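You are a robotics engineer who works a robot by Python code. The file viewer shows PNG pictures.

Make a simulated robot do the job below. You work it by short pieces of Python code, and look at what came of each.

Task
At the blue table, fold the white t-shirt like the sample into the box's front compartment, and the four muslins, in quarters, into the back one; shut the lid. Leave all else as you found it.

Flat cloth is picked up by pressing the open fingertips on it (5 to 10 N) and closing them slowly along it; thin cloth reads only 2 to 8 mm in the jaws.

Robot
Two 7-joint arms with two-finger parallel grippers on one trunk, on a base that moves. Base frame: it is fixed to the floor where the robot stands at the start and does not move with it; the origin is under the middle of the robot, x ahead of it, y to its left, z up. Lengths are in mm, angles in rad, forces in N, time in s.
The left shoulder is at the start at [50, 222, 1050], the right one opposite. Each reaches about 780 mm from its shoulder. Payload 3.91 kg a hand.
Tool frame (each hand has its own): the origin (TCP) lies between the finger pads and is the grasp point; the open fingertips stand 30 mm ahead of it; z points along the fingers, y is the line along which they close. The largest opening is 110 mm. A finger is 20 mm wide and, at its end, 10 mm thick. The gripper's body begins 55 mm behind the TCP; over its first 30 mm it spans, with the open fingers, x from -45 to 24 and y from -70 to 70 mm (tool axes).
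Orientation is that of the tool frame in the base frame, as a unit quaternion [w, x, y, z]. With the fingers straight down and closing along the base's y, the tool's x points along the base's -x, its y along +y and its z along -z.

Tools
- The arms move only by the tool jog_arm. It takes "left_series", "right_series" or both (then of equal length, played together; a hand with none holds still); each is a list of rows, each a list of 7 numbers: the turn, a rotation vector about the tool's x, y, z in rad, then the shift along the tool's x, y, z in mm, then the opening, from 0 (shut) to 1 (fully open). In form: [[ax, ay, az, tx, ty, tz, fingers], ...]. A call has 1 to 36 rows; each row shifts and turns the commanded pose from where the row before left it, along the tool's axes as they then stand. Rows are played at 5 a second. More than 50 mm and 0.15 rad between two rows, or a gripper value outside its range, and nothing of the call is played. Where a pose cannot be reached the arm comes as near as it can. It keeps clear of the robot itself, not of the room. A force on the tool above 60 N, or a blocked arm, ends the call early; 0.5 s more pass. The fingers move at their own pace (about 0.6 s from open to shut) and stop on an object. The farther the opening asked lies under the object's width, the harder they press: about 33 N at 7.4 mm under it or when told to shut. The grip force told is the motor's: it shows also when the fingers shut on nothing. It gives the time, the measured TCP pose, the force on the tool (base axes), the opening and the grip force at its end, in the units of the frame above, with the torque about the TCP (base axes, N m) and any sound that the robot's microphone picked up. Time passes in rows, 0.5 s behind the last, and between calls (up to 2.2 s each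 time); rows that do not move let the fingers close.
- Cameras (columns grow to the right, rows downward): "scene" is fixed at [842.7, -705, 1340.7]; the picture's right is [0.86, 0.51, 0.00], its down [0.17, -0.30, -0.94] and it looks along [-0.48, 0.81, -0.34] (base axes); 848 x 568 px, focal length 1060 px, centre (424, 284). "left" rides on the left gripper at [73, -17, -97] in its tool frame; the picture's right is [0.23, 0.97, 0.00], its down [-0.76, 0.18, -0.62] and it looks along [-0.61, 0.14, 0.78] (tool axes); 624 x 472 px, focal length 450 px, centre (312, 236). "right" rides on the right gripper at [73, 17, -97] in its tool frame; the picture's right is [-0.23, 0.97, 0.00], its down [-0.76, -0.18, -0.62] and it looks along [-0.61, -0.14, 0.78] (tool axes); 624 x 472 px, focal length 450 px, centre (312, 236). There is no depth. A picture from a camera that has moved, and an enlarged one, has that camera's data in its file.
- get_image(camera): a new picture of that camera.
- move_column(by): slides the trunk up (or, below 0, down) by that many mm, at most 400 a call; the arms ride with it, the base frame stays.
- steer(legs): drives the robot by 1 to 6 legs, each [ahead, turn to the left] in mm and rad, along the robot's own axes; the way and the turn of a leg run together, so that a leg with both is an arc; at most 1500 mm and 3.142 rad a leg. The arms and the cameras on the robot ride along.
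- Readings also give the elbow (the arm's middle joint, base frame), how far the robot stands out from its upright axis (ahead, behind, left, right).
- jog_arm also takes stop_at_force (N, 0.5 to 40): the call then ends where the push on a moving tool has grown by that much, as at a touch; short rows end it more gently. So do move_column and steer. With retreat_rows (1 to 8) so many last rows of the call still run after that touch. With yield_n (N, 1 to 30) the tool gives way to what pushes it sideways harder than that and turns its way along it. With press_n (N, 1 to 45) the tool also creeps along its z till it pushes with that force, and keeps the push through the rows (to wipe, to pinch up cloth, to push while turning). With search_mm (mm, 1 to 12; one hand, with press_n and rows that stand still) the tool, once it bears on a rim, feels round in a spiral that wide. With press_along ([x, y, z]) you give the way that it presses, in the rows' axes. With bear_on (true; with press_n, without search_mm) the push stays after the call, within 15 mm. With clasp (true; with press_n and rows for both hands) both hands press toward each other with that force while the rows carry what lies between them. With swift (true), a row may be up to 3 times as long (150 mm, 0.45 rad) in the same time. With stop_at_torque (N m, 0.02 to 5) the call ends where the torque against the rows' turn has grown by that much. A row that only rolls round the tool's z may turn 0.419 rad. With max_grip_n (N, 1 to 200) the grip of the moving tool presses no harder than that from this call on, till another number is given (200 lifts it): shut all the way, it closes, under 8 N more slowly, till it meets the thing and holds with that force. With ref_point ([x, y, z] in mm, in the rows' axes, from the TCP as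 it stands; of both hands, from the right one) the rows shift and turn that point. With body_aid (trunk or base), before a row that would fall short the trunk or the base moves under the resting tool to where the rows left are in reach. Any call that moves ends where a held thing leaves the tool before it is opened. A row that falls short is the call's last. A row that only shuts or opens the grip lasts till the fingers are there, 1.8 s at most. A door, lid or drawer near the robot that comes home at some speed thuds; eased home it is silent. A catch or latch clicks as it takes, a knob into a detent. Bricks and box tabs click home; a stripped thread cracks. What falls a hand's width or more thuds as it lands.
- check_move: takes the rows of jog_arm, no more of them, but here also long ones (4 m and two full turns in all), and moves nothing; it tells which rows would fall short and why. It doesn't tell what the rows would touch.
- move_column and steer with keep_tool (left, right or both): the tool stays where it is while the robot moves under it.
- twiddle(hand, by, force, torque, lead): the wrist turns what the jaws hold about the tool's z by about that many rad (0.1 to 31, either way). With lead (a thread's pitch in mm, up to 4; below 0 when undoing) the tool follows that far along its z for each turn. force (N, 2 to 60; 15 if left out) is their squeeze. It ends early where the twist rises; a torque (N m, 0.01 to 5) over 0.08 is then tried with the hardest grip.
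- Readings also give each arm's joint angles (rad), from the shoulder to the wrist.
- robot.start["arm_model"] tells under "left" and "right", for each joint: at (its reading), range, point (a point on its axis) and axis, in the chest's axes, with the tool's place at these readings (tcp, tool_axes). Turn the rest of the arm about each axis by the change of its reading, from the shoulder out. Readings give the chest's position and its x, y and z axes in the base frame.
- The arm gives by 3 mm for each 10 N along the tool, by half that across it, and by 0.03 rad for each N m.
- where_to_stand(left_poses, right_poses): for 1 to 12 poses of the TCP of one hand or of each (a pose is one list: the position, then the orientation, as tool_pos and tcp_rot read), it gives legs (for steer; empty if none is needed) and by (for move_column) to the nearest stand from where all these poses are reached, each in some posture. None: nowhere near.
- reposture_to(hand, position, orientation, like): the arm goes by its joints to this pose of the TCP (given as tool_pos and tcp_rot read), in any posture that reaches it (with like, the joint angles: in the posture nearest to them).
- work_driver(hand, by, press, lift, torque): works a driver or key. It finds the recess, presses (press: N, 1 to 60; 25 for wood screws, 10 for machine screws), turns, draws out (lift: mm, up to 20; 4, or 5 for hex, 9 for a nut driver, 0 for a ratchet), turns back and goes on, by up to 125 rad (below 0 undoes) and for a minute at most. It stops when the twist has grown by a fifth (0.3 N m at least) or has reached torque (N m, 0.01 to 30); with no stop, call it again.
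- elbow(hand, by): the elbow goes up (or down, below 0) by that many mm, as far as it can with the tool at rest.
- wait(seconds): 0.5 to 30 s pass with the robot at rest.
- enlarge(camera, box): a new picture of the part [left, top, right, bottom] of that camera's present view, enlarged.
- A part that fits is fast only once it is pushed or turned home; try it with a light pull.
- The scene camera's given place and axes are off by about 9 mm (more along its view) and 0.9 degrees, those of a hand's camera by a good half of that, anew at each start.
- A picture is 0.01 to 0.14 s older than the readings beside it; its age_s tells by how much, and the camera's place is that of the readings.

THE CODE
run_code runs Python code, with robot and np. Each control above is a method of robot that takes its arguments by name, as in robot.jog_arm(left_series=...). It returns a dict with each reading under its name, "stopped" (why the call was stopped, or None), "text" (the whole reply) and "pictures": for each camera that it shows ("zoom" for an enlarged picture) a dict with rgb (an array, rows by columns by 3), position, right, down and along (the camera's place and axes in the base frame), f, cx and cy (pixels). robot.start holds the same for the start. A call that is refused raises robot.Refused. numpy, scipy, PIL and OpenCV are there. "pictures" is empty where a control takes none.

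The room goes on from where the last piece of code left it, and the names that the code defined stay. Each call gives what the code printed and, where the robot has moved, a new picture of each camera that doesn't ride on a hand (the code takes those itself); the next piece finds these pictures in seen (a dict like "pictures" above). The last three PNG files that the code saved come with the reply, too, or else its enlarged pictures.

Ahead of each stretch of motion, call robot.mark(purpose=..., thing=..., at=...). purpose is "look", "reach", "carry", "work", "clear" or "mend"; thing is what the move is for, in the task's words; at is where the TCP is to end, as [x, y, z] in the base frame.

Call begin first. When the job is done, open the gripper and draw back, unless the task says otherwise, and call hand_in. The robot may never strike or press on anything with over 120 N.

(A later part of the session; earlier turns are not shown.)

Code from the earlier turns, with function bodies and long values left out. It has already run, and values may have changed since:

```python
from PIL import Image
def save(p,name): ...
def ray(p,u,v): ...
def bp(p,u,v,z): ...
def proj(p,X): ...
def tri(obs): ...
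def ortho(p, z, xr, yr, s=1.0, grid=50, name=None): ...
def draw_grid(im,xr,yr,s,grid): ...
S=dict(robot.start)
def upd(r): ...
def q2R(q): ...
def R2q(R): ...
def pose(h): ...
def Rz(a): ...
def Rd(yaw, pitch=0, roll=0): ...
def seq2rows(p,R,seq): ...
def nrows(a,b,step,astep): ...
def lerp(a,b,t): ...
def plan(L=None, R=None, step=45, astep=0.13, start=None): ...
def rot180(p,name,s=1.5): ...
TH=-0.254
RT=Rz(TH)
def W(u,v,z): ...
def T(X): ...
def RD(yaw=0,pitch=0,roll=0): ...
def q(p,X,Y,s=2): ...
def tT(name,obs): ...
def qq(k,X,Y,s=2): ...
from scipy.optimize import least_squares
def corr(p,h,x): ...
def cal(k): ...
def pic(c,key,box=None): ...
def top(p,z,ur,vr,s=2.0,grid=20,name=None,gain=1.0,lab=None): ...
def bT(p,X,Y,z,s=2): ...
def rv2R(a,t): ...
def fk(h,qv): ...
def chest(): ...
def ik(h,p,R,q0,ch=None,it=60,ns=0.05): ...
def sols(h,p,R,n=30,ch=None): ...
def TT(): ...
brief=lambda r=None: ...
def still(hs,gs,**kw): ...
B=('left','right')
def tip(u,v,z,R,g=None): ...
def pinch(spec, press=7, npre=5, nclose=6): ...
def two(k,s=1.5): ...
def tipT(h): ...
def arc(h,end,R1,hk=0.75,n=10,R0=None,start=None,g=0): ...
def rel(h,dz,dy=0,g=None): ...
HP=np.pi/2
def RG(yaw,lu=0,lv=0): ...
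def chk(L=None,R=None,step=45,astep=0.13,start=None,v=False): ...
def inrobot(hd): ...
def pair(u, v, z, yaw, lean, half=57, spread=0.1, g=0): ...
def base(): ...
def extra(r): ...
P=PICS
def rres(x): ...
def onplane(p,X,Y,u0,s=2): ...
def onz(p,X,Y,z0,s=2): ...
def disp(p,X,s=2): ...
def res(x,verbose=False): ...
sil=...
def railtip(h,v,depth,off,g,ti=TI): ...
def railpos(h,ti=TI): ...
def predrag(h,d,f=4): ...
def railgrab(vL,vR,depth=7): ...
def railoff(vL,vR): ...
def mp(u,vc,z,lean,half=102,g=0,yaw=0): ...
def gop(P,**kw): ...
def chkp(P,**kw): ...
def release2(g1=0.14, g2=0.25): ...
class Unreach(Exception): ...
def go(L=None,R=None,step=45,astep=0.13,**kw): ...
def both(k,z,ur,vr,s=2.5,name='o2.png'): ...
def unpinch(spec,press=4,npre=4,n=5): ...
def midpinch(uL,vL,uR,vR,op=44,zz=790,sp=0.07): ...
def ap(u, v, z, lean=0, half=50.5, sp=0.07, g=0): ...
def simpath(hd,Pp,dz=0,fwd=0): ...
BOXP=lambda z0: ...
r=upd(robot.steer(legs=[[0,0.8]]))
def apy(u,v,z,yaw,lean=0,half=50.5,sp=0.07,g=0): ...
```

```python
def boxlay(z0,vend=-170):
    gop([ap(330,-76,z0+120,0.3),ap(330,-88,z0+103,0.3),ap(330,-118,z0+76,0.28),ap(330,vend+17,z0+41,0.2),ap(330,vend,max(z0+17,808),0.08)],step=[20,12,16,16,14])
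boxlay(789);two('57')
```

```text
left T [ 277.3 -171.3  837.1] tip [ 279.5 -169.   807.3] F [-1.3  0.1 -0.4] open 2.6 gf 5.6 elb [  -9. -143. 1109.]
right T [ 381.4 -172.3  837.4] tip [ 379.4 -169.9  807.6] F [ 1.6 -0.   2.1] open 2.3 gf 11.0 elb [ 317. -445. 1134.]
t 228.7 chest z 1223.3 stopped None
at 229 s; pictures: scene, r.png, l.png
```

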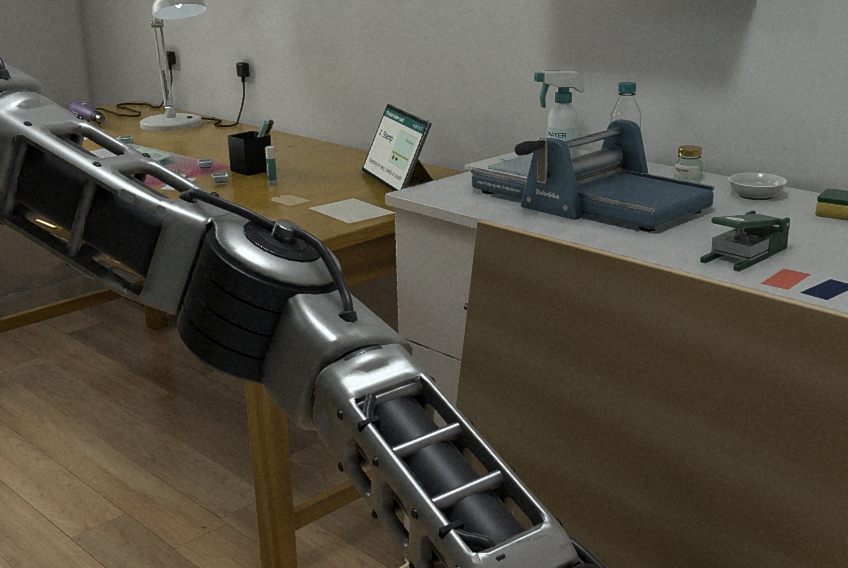

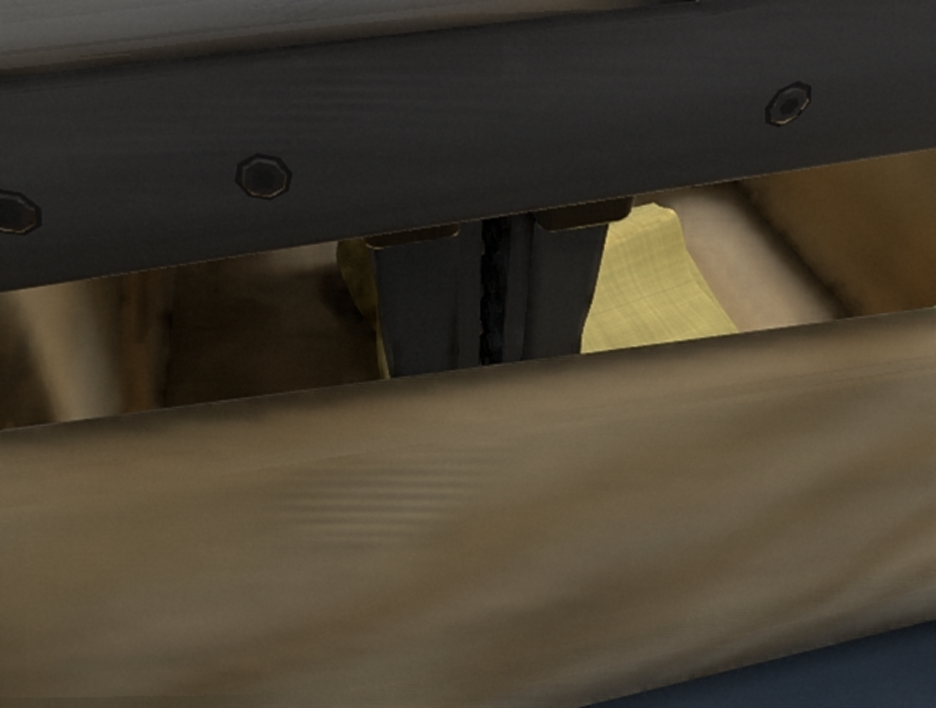

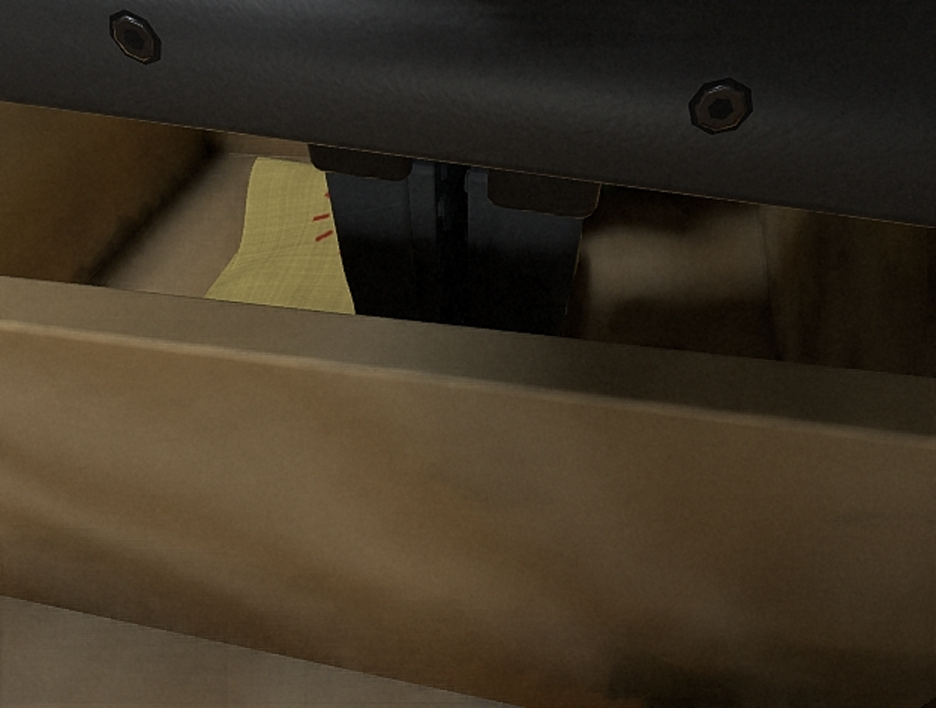

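```python
def boxrelease(z,vend=-170):
    gop([ap(330,vend-5,z+2,0.06,51,g=0.13),ap(330,vend-10,z+10,0.05,54,g=0.2),ap(330,vend-14,z+35,0.05,57,g=0.25),ap(325,vend-5,z+90,0.0,58,g=0.5),ap(320,-165,975,0.0,62,0.05,g=1.0)],step=[15,15,20,30,40])
robot.mark(purpose='clear',thing='yellow muslin',at=list(W(380,-165,1005)))
boxrelease(807);two('58')
both('58',797,(230,430),(-250,-10),2.7)
```

```text
left T [ 256.3 -166.6 1005.4] tip [ 257.8 -166.5  975.4] F [-0.1 -0.3 -1.2] open 110.0 gf 0.1 elb [ -26.  -72. 1189.]
right T [ 385.  -165.3 1005.8] tip [ 383.4 -165.1  975.8] F [ 0.8 -0.1  0.4] open 110.0 gf 0.1 elb [ 333. -447. 1220.]
t 230.7 chest z 1226.3 stopped None
at 231 s; pictures: scene, r.png, l.png, o2.png
```

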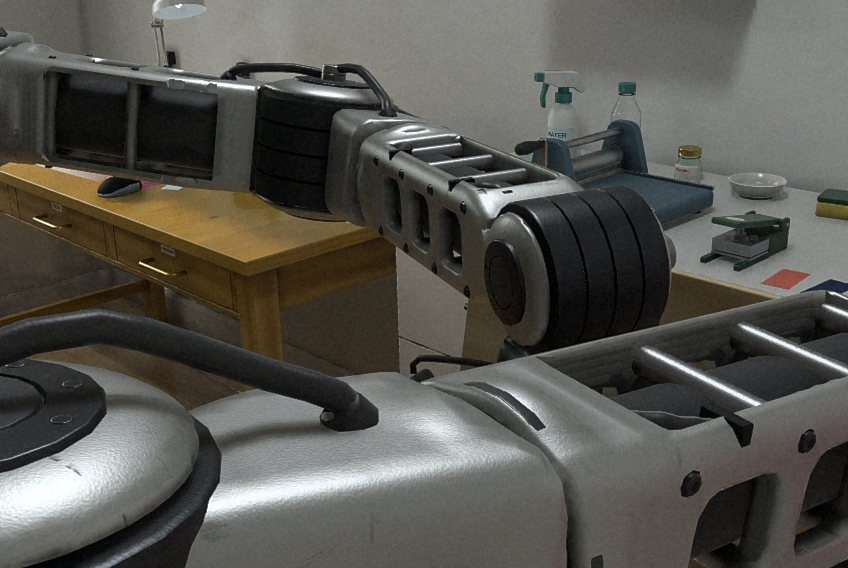

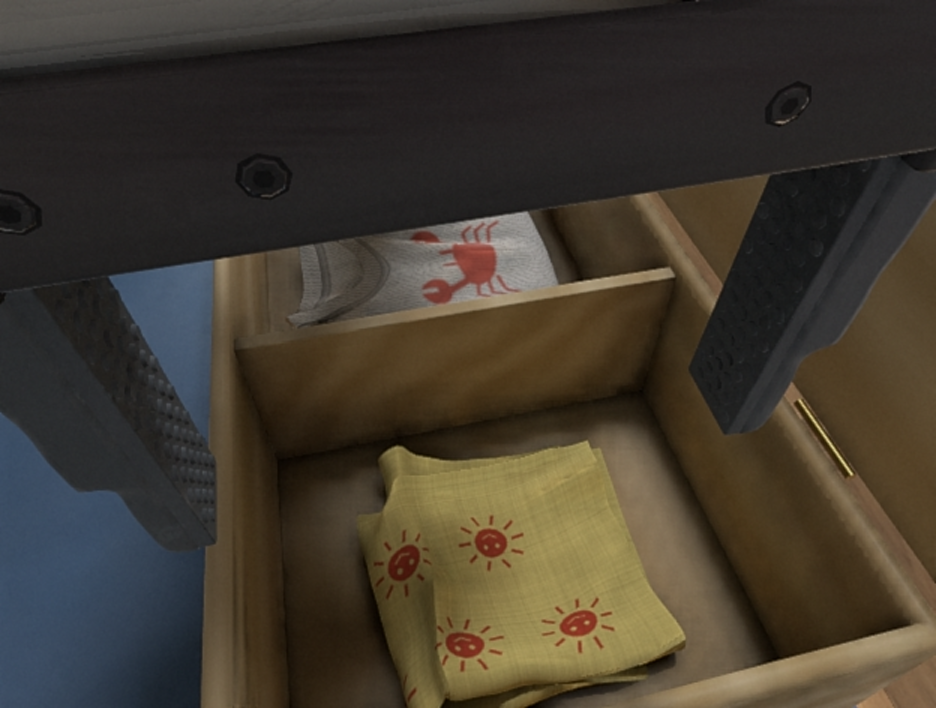

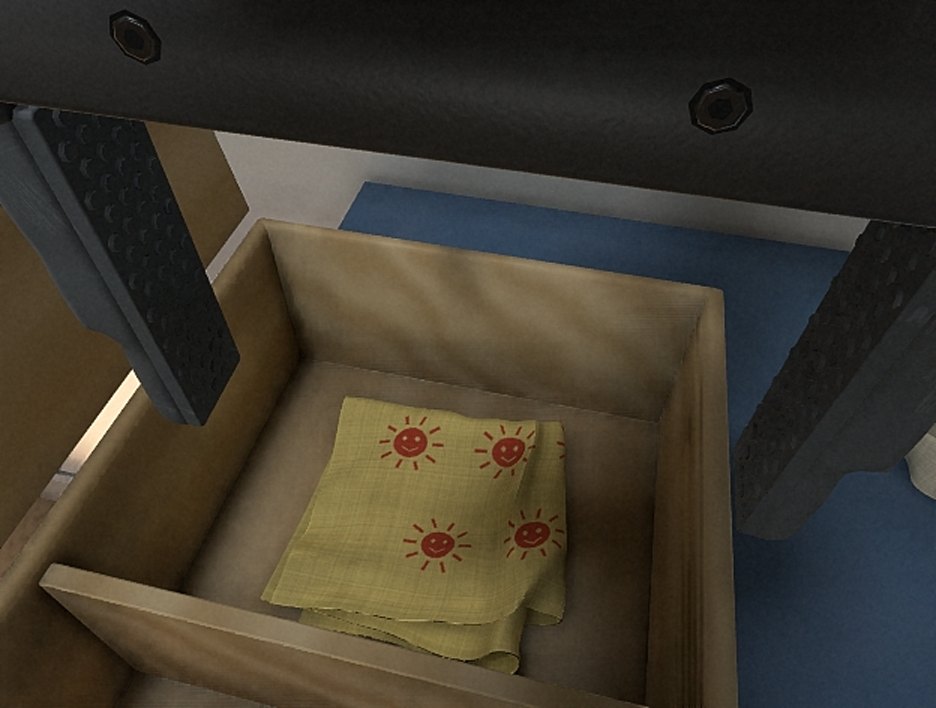

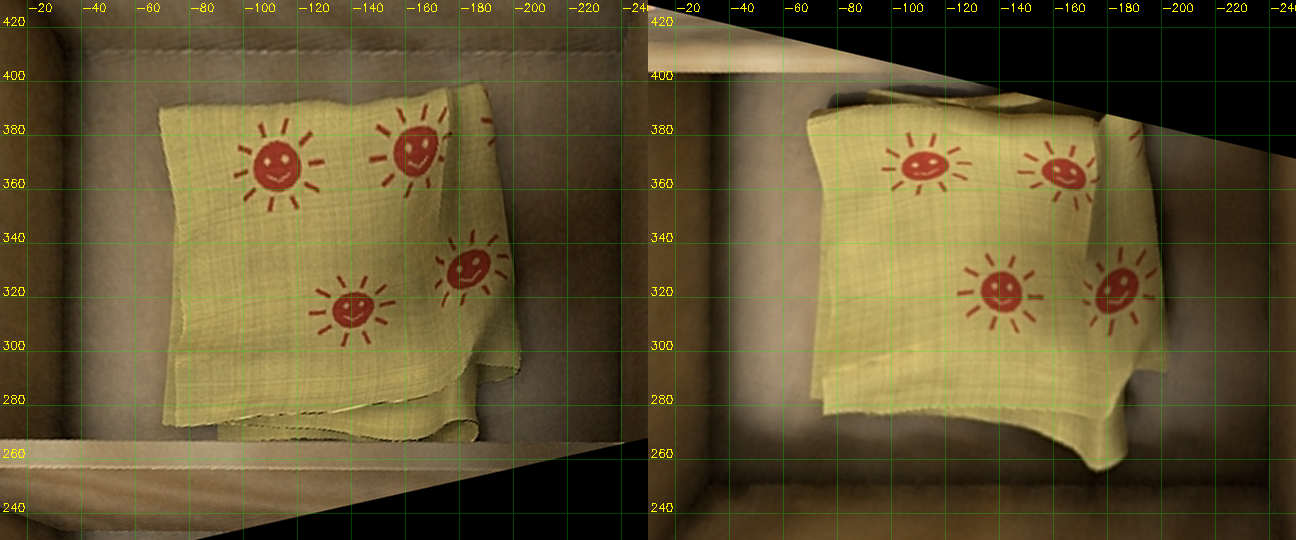

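```python
rot180(pic('right','r58z',[150,0,400,190]),'z1.png',2)
rot180(pic('left','l58z',[235,15,465,220]),'z2.png',2)
```

```text
at 231 s; pictures: z1.png, z2.png
```

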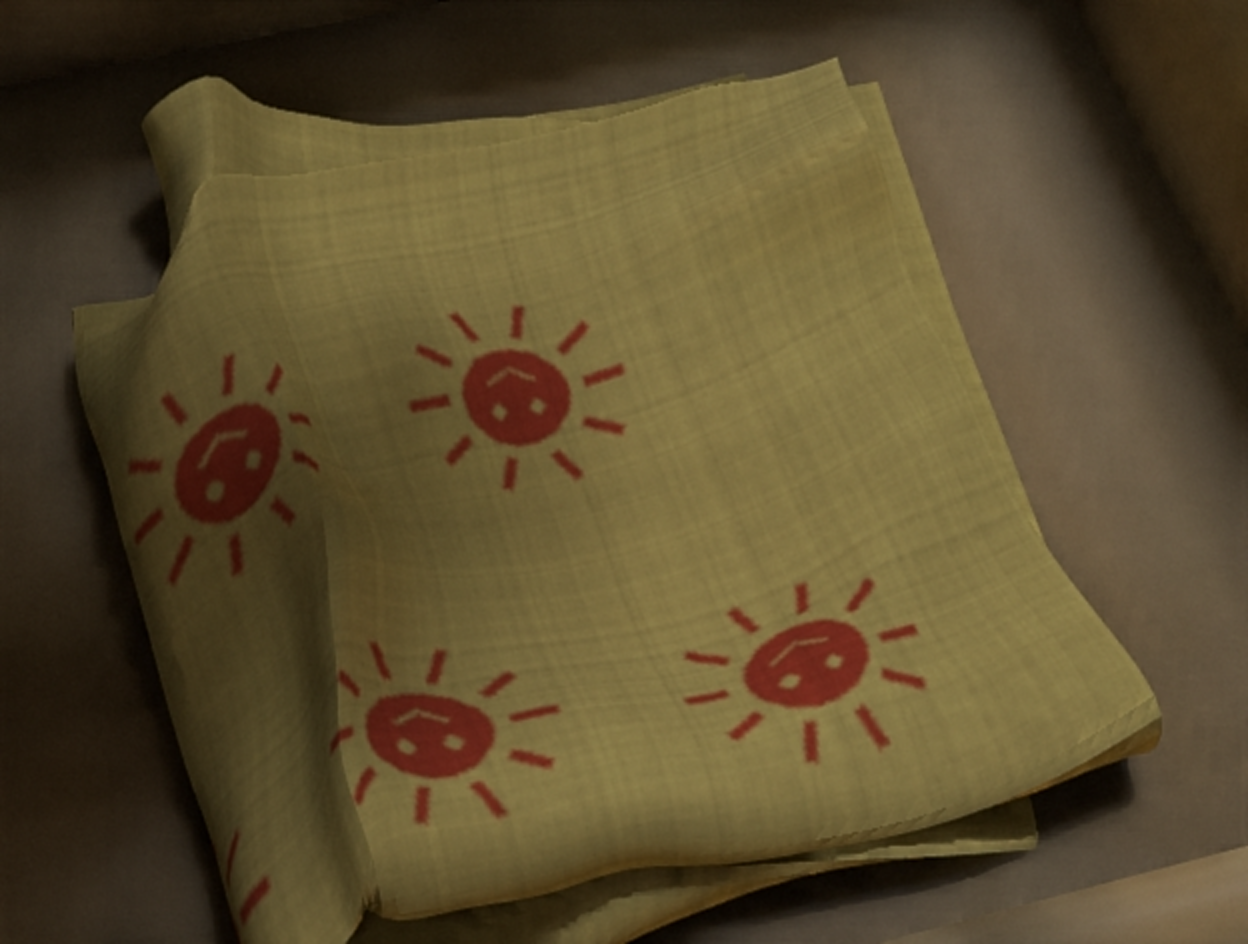

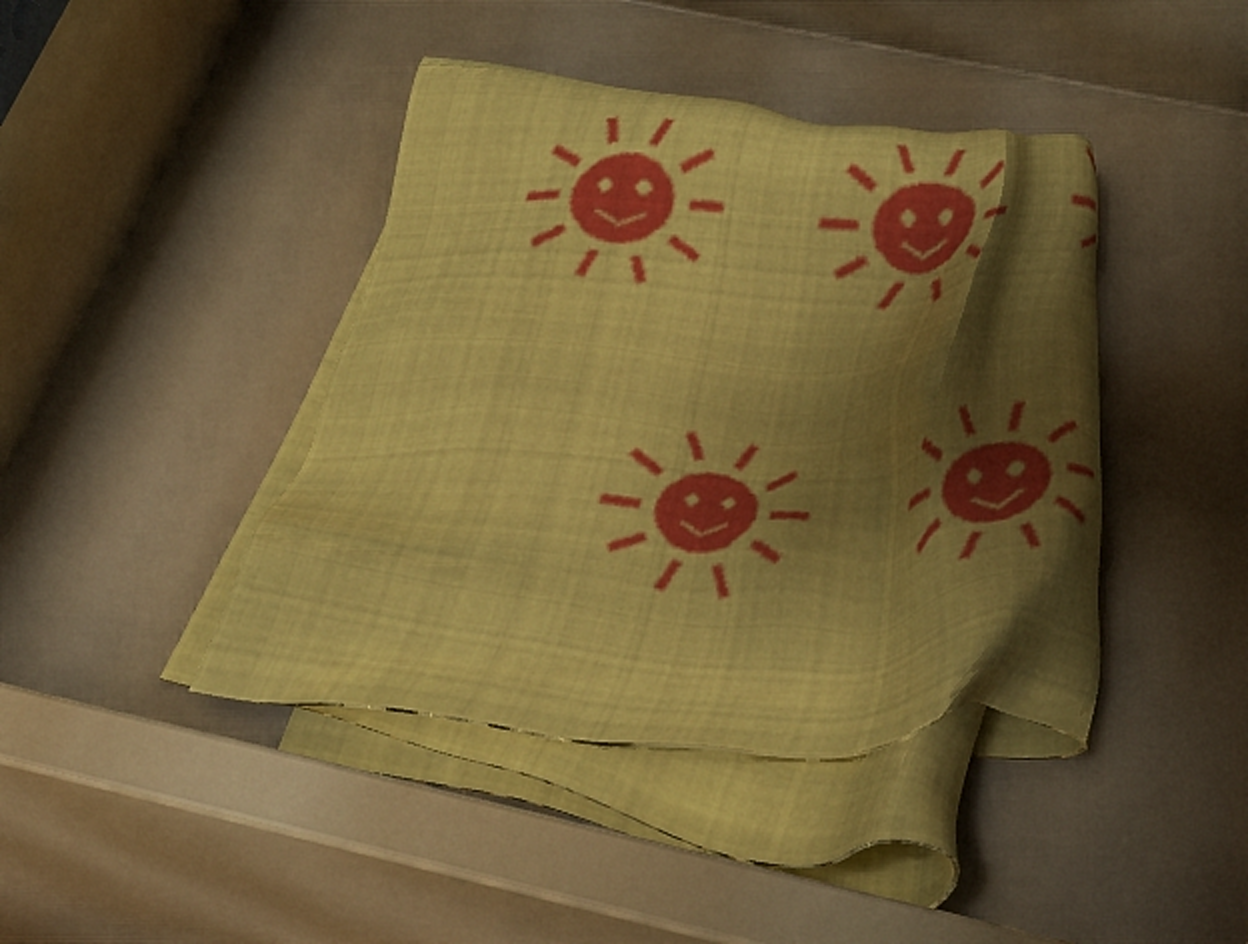

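```python
robot.mark(purpose='reach',thing='pink muslin',at=list(W(480,-228,1235)))
Lw=[tip(215,-150,1060,RG(-0.45,0.1),0.9),tip(240,-110,1170,RG(-1.1,0.35),0.85),tip(320,-50,1270,RG(-HP,0.7),0.8)]
Rw=[tip(330,-250,1060,RG(2.6,0.0),0.9),tip(310,-265,1170,RG(2.0,0.35),0.85),tip(330,-235,1270,RG(HP,0.7),0.8)]
go(Lw,Rw)
r=upd(robot.steer(legs=[[0,-0.45]],keep_tool='both'));extra(r);TT();base();two('59')
```

```text
left T [ 302.1  -49.8 1293.1] tip [ 321.4  -49.8 1270.1] F [-1.4 -1.3 -2.4] open 87.0 gf 0.0 elb [ -72.  -31. 1301.]
right T [ 311.9 -235.  1293. ] tip [ 331.1 -235.  1270. ] F [ 0.2 -0.6  1.6] open 89.0 gf 0.0 elb [ 269. -513. 1426.]
t 235.0 chest z 1222.3 stopped None
left T [ 299.6  -46.8 1292.8] tip [ 319.   -46.7 1269.9] F [-2.6 -2.1 -2.4] open 87.0 gf 0.1 elb [ -39.   52. 1274.]
right T [ 310.2 -232.2 1293. ] tip [ 329.5 -232.2 1270. ] F [1.  1.2 1. ] open 89.0 gf 0.1 elb [ 185. -520. 1418.]
t 239.3 chest z 1222.9 stopped None
base [-139. -437.] 0.363 chest [-140. -435. 1223.] [-465.0, 18.0]
at 239 s; pictures: scene, r.png, l.png
```

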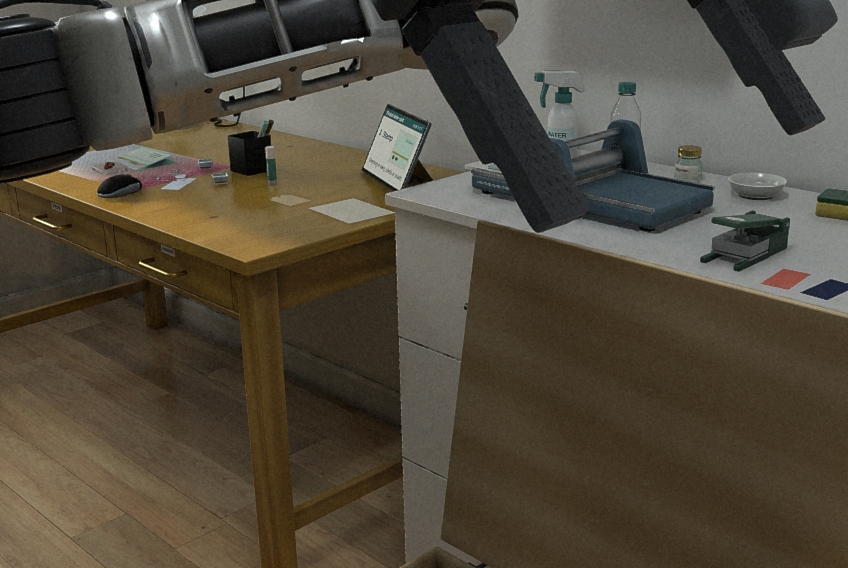

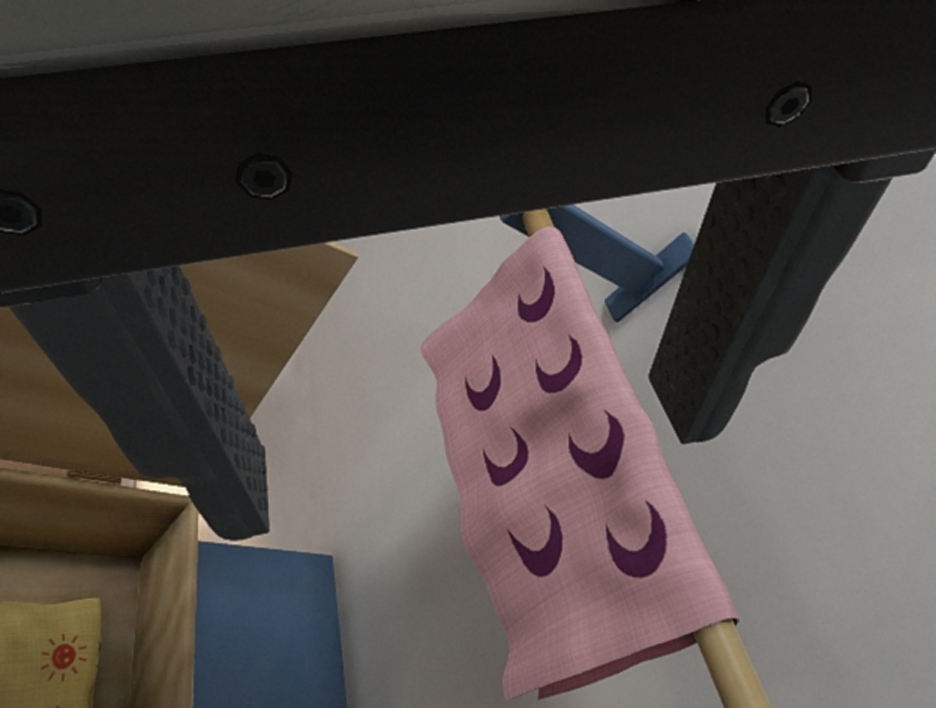

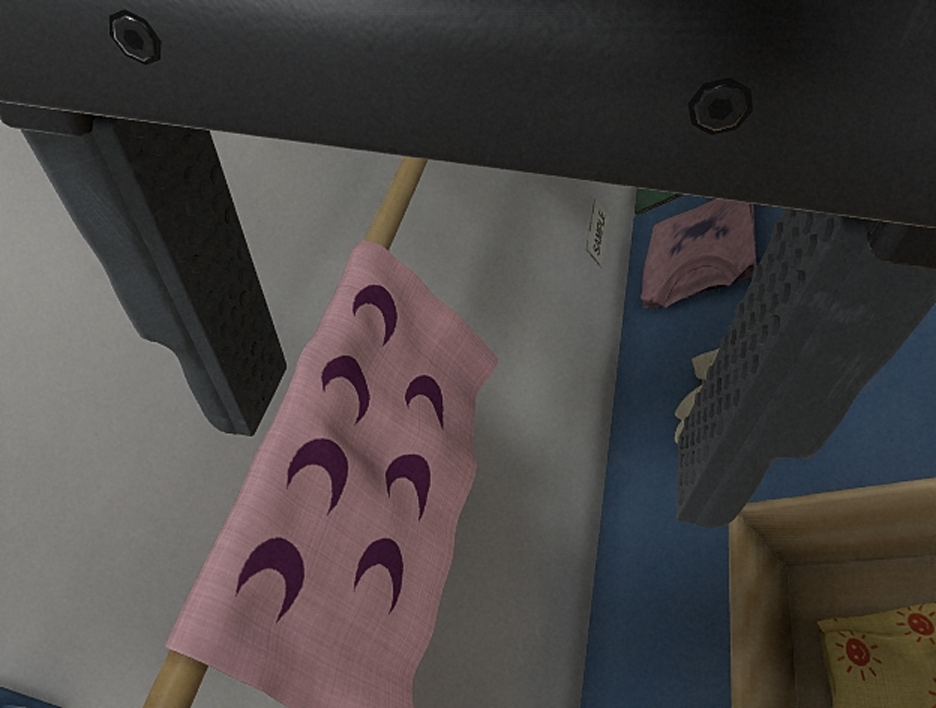

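```python
l=P['l59'];r_=P['r59']
print('top L',onplane(l,185,655,487,1.5),onplane(r_,545,228,487,1.5),'top R',onplane(r_,720,621,487,1.5),onplane(l,372,240,487,1.5))
tT('BR front',[q(r_,503,700,1.5),q(l,498,359,1.5)])
print('BR back',[onplane(r_,538,699,u,1.5) for u in(495,500,505)])
print('BL front',[onplane(r_,420,347,u,1.5) for u in(478,484,490)])
print('bottom edge',[onplane(r_,x,y,484,1.5).round(0) for x,y in[(438,420),(461,520),(497,620)]],[onplane(l,x,y,484,1.5).round(0) for x,y in[(412,690),(440,600),(476,470)]])
sil2=[q(r_,707,670,1.5),q(r_,750,670,1.5),q(l,152,690,1.5),q(l,197,690,1.5),q(l,386,195,1.5),q(l,411,195,1.5),q(r_,524,216,1.5),q(r_,550,216,1.5)]
sil=sil+sil2
s=least_squares(rres,[497,1217,9,0,0]);print(s.x,s.x[3:]*1000,s.fun);RAIL=s.x
tT('lid far top',[q(r_,358,258,1.5),q(P['l29'],0,133,1.5)]) 
```

```text
top L [ 487.    -17.93 1225.88] [ 487.    -18.43 1227.27] top R [ 487.   -249.59 1227.71] [ 487.   -251.18 1227.12]
BR front [ 477. -243. 1115.] [(-0.5, 0.1), (-0.3, -0.1)]
BR back [array([ 495.  , -244.93, 1119.71]), array([ 500.  , -243.75, 1115.18]), array([ 505.  , -242.57, 1110.66])]
BL front [array([ 478.  ,  -25.01, 1112.76]), array([ 484.  ,  -18.15, 1106.79]), array([ 490.  ,  -11.29, 1100.82])]
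bottom edge [array([ 484.,  -79., 1108.]), array([ 484., -147., 1108.]), array([ 484., -207., 1116.])] [array([ 484.,  -41., 1112.]), array([ 484.,  -87., 1108.]), array([ 484., -167., 1105.])]
[ 492.59 1220.16    7.48    0.01    0.  ] [6.   0.25] [-0.24  0.44  0.08  0.6   0.09  0.05  0.31 -0.46 -0.95  0.29  0.18 -0.23 -0.41  0.47  0.88 -0.01  0.72 -0.9  -0.35  0.39 -0.2  -0.41 -1.16  0.83  0.6   0.07]
lid far top [ 429.   25. 1039.] [(43.3, -51.9), (83.9, 81.1)]
at 239 s; pictures: none, as the robot has not moved
```

```python
vL,vR=-31,-238
go([railtip('left',vL,-45,0,36/110),railtip('left',vL,8,0.3,34/110)],[railtip('right',vR,-45,0,36/110),railtip('right',vR,8,0.3,34/110)],step=[40,18],quiet=True)
two('60');print([railpos(h) for h in B])
robot.mark(purpose='work',thing='pink muslin',at=list(railtip('right',vR,-16,0,0)[0]))
railgrab(vL,vR,8)
```

```text
[(8.5, -0.1), (8.3, -0.2)]
left T [ 479.4  -30.8 1236.8] tip [ 500.5  -31.  1215.5] F [-1.7 -1.5 -2.7] open 18.9 gf 5.3 elb [  77.  -52. 1270.]
right T [ 478.2 -238.4 1236.4] tip [ 499.4 -238.4 1215.1] F [0.9 0.5 1.3] open 19.2 gf 7.1 elb [ 225. -500. 1349.]
t 244.6 chest z 1223.0 stopped None
[(7.4, 0.8), (7.7, 0.5)]
at 245 s; pictures: scene, r.png, l.png
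```

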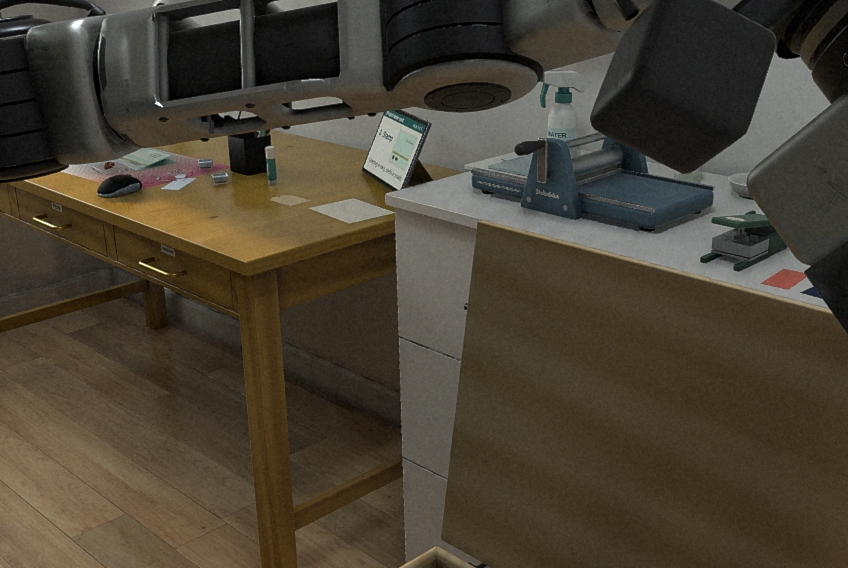

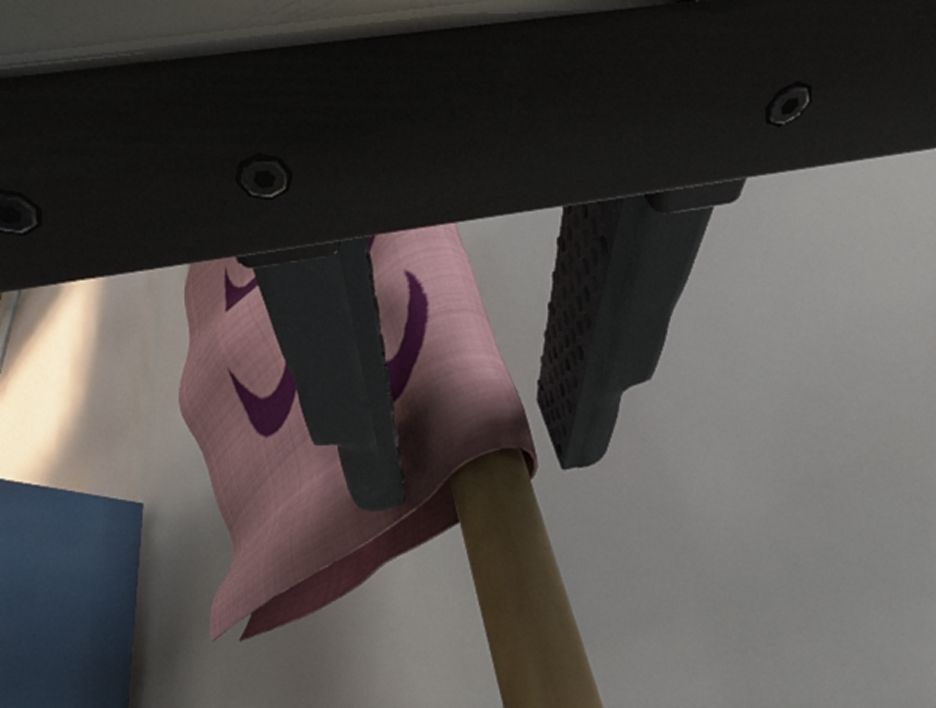

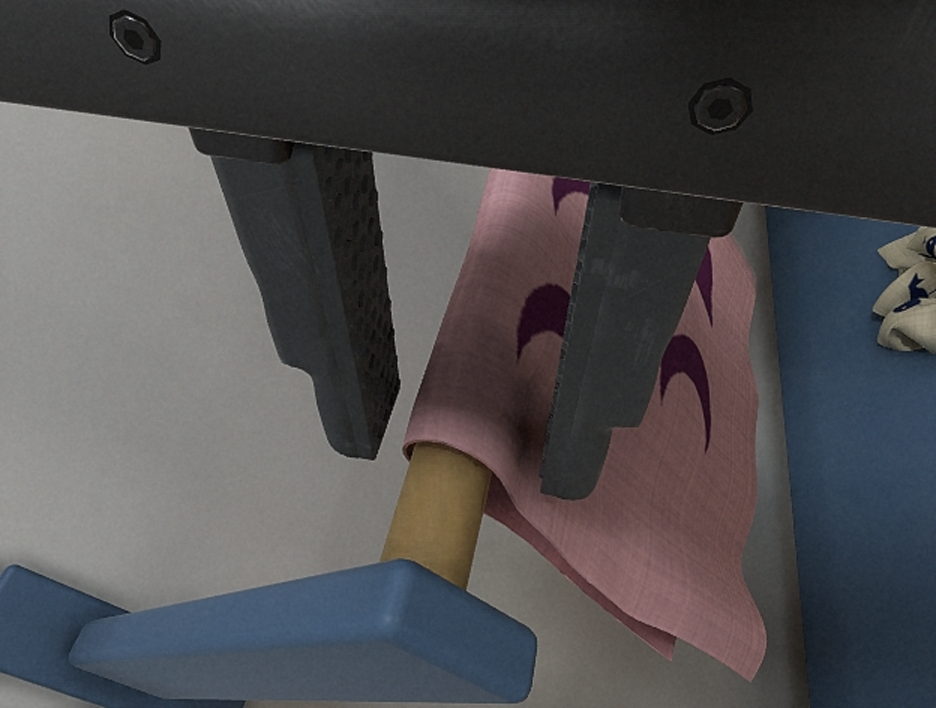

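```python
print([onplane(P['l60'],673,660,u,1.5) for u in(497,502)],[onplane(P['l60'],752,682,u,1.5) for u in(484,490)])
railoff(vL,vR)
robot.mark(purpose='carry',thing='pink muslin',at=list(W(280,-580,815)))
go([railtip('left',vL+1,-20,0.3,0),railtip('left',vL+1,-40,3,0)],[railtip('right',vR-1,-20,0.3,0),railtip('right',vR-1,-40,3,0)],step=10,max_grip_n=200);two('61')
```

```text
[array([ 497.  ,  -11.18, 1138.23]), array([ 502.  ,  -14.11, 1130.18])] [array([ 484.  ,  -10.23, 1124.65]), array([ 490.  ,  -14.22, 1112.46])]
left T [ 462.3  -30.5 1252. ] tip [ 483.5  -30.4 1230.8] F [-0.9 -0.9 -3.8] open 2.3 gf 7.0 elb [  63.  -33. 1270.]
right T [ 461.3 -238.2 1253.6] tip [ 482.5 -238.2 1232.4] F [1.7 0.5 1. ] open 2.2 gf 8.3 elb [ 221. -506. 1361.]
t 247.4 chest z 1223.0 stopped None
left T [ 447.6  -30.6 1271.8] tip [ 468.8  -30.6 1250.6] F [-3.2 -1.  -4.2] open 2.1 gf 32.4 elb [  53.  -22. 1280.]
right T [ 445.8 -238.8 1271.6] tip [ 467.  -238.8 1250.4] F [ 0.6  1.9 -0.4] open 1.8 gf 32.7 elb [ 214. -509. 1375.]
t 249.3 chest z 1223.7 stopped None
at 250 s; pictures: scene, r.png, l.png
```

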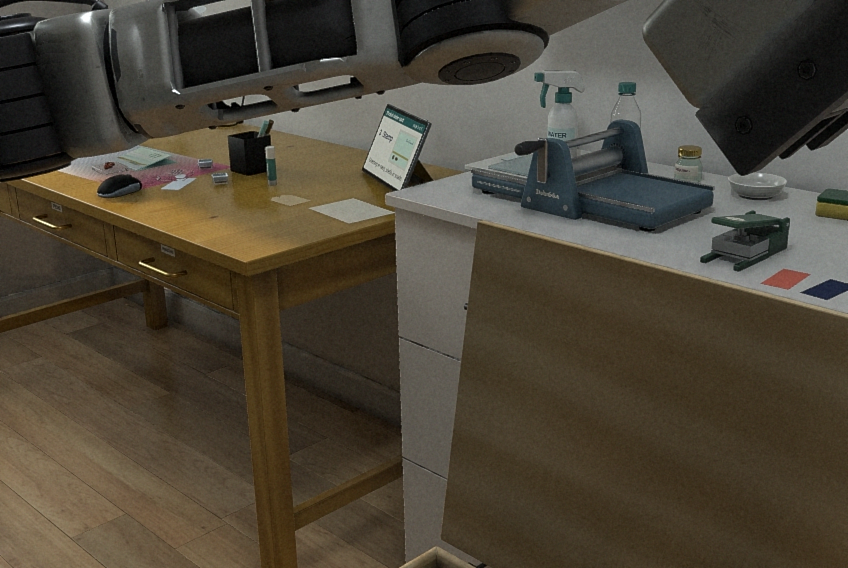

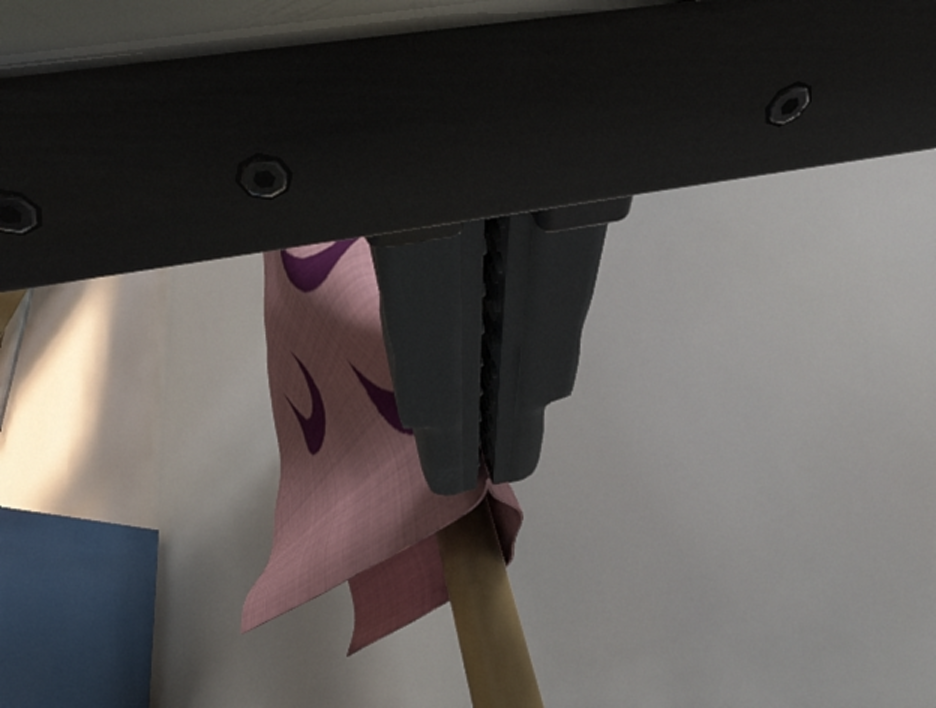

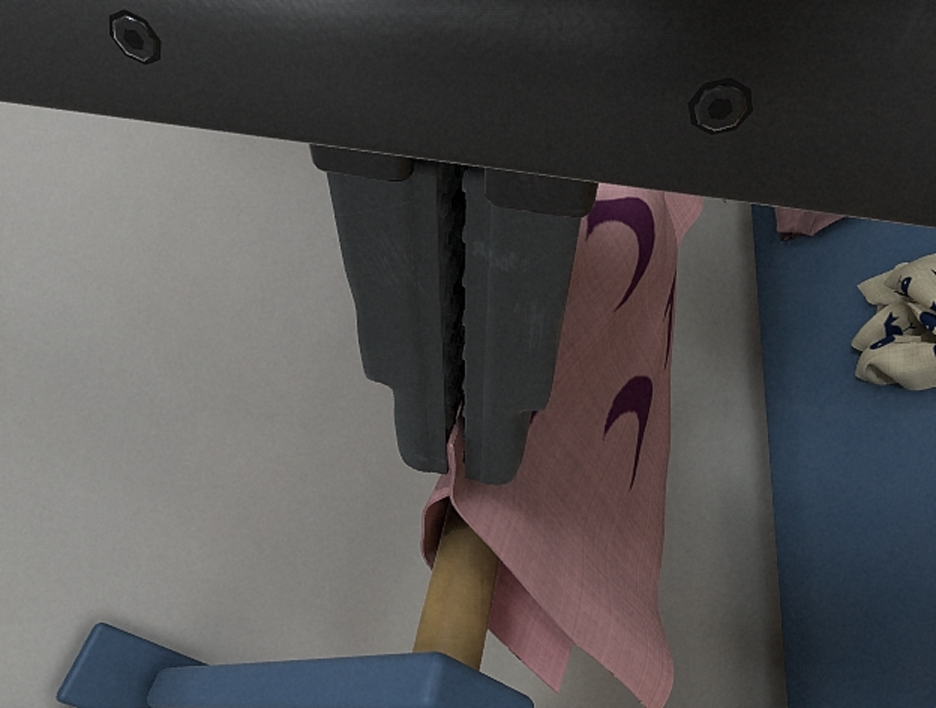

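```python
import inspect
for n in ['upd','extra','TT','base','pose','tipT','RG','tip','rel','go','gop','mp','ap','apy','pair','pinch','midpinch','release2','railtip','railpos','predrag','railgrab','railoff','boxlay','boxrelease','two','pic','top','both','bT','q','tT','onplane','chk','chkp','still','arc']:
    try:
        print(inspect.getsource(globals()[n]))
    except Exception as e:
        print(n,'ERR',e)
print(base(), tipT('left'), tipT('right'))
```

```text
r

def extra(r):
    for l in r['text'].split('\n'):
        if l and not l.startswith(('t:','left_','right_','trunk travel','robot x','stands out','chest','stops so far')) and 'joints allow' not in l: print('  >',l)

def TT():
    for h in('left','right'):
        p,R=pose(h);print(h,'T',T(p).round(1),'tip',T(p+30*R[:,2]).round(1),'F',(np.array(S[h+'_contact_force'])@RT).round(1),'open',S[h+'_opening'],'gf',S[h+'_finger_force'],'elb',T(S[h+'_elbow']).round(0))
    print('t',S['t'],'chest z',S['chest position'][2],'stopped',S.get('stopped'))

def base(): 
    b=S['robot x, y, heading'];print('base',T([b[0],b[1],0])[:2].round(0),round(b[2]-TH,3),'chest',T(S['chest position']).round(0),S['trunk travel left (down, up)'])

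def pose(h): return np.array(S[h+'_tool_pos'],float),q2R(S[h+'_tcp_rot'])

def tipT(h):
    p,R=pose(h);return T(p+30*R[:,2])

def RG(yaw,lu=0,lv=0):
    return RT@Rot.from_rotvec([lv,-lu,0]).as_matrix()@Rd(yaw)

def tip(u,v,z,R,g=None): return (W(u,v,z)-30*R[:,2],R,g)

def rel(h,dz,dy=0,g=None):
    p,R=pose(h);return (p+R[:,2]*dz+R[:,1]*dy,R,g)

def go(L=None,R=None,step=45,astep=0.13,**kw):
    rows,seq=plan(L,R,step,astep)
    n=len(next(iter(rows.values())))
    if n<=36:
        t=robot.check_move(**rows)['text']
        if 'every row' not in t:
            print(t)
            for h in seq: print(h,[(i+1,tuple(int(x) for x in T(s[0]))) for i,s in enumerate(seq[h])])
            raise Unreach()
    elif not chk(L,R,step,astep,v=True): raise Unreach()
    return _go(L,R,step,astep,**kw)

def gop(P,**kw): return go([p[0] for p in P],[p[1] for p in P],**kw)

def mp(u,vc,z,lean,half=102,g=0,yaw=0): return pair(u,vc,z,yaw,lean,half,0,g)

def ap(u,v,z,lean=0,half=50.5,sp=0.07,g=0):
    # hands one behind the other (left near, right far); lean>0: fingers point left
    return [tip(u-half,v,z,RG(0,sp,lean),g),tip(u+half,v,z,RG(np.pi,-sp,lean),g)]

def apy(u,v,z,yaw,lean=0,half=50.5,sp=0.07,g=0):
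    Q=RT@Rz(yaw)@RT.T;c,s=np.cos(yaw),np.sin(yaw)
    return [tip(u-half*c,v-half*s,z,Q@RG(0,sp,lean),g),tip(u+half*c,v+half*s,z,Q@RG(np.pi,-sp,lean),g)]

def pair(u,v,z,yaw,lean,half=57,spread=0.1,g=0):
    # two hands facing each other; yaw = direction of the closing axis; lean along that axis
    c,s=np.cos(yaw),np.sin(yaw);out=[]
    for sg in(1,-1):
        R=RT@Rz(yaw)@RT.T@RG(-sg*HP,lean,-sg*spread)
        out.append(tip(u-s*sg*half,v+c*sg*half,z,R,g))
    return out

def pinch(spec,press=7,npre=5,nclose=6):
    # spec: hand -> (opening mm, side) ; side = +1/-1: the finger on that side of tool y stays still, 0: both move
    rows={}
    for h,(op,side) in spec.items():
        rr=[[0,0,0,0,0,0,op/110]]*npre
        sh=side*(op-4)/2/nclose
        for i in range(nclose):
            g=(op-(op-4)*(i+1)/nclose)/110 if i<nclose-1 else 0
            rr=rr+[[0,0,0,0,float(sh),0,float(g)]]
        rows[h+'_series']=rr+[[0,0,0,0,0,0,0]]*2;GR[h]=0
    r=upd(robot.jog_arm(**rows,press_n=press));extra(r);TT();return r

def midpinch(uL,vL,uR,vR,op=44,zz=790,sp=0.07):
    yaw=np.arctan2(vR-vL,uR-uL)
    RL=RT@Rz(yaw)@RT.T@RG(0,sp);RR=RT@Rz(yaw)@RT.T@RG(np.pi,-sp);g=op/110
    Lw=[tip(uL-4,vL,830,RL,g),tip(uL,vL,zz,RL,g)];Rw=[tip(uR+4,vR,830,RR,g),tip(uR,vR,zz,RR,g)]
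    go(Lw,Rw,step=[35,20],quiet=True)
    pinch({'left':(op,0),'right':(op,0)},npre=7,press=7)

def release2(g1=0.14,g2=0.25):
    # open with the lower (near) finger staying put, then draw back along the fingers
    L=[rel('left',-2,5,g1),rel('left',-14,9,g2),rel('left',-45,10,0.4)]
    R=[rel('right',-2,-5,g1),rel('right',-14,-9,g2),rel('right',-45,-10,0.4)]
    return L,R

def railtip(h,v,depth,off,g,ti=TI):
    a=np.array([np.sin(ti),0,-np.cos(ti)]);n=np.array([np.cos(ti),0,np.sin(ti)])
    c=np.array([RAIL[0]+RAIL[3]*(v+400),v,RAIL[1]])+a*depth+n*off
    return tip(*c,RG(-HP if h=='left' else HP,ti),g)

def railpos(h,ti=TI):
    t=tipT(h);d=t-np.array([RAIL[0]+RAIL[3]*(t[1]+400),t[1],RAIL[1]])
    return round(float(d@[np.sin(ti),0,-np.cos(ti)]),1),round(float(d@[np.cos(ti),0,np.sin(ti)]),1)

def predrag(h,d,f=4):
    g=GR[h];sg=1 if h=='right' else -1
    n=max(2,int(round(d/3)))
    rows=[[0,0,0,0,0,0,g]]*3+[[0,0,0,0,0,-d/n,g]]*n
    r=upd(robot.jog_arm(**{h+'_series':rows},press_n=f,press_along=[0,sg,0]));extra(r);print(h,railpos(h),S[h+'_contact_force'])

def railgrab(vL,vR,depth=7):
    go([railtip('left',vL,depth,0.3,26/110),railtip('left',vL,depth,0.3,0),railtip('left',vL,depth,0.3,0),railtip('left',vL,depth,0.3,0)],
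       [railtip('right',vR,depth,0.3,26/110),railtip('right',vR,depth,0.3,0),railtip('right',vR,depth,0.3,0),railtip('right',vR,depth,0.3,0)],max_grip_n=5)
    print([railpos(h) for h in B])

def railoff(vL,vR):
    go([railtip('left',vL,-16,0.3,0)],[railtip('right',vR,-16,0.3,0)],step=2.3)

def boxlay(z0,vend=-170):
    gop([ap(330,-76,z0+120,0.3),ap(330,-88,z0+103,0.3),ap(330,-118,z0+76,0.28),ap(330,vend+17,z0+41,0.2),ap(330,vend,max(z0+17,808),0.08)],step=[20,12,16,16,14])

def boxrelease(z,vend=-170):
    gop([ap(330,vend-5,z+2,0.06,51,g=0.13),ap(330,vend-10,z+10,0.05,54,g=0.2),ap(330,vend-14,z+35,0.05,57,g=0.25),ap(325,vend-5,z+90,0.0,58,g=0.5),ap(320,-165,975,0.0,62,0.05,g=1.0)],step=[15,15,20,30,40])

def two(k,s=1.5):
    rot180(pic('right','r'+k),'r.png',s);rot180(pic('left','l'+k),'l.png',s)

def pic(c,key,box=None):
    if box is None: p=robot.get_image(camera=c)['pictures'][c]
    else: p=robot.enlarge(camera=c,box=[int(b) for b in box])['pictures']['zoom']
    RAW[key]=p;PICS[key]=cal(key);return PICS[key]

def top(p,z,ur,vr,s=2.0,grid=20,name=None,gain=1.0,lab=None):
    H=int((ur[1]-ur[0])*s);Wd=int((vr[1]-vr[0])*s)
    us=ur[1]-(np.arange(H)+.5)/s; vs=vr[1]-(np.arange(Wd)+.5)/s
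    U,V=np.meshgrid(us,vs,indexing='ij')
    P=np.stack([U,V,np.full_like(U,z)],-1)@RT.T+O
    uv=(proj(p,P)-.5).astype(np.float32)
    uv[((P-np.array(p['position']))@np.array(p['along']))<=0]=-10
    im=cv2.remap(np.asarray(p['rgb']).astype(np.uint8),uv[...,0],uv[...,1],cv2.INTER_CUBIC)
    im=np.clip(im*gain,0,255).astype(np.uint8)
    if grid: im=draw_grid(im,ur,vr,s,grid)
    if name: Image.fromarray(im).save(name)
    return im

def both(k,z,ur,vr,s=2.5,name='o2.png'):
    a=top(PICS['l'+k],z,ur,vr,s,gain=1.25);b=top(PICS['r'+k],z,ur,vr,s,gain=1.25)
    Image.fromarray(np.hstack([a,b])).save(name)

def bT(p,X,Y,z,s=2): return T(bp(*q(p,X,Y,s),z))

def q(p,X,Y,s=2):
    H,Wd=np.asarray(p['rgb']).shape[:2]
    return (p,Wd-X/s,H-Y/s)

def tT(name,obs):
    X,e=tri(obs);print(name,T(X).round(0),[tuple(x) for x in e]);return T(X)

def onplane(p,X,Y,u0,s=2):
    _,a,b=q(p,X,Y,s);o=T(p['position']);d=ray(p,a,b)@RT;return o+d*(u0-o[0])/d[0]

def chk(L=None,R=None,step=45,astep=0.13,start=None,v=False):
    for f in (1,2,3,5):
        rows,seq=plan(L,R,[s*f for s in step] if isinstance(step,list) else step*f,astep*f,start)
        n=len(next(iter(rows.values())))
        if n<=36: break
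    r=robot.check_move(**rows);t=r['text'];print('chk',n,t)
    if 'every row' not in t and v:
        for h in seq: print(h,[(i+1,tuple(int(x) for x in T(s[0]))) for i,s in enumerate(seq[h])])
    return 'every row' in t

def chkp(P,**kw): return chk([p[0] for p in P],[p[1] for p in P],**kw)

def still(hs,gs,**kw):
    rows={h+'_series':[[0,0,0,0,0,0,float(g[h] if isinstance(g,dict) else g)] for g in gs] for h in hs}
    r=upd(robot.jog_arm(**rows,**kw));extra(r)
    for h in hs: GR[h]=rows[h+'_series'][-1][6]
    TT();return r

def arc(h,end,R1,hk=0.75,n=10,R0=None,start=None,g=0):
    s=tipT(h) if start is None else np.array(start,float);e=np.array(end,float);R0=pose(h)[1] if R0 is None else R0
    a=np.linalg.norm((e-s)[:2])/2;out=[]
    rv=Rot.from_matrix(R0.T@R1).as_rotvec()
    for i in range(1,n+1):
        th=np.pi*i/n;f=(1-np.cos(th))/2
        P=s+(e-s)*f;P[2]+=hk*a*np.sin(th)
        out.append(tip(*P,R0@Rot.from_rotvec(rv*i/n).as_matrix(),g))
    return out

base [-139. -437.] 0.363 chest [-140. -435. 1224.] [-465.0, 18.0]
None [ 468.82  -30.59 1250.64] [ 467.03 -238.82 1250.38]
at 250 s; pictures: none, as the robot has not moved
```

```python
TT();two('62')
Image.fromarray(np.asarray(robot.get_image(camera='scene')['pictures']['scene']['rgb']).astype(np.uint8)).save('s.png')
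```

```text
left T [ 447.6  -30.6 1271.8] tip [ 468.8  -30.6 1250.6] F [-3.2 -1.  -4.2] open 2.1 gf 32.4 elb [  53.  -22. 1280.]
right T [ 445.8 -238.8 1271.6] tip [ 467.  -238.8 1250.4] F [ 0.6  1.9 -0.4] open 1.8 gf 32.7 elb [ 214. -509. 1375.]
t 249.3 chest z 1223.7 stopped None
at 250 s; pictures: r.png, l.png, s.png
```

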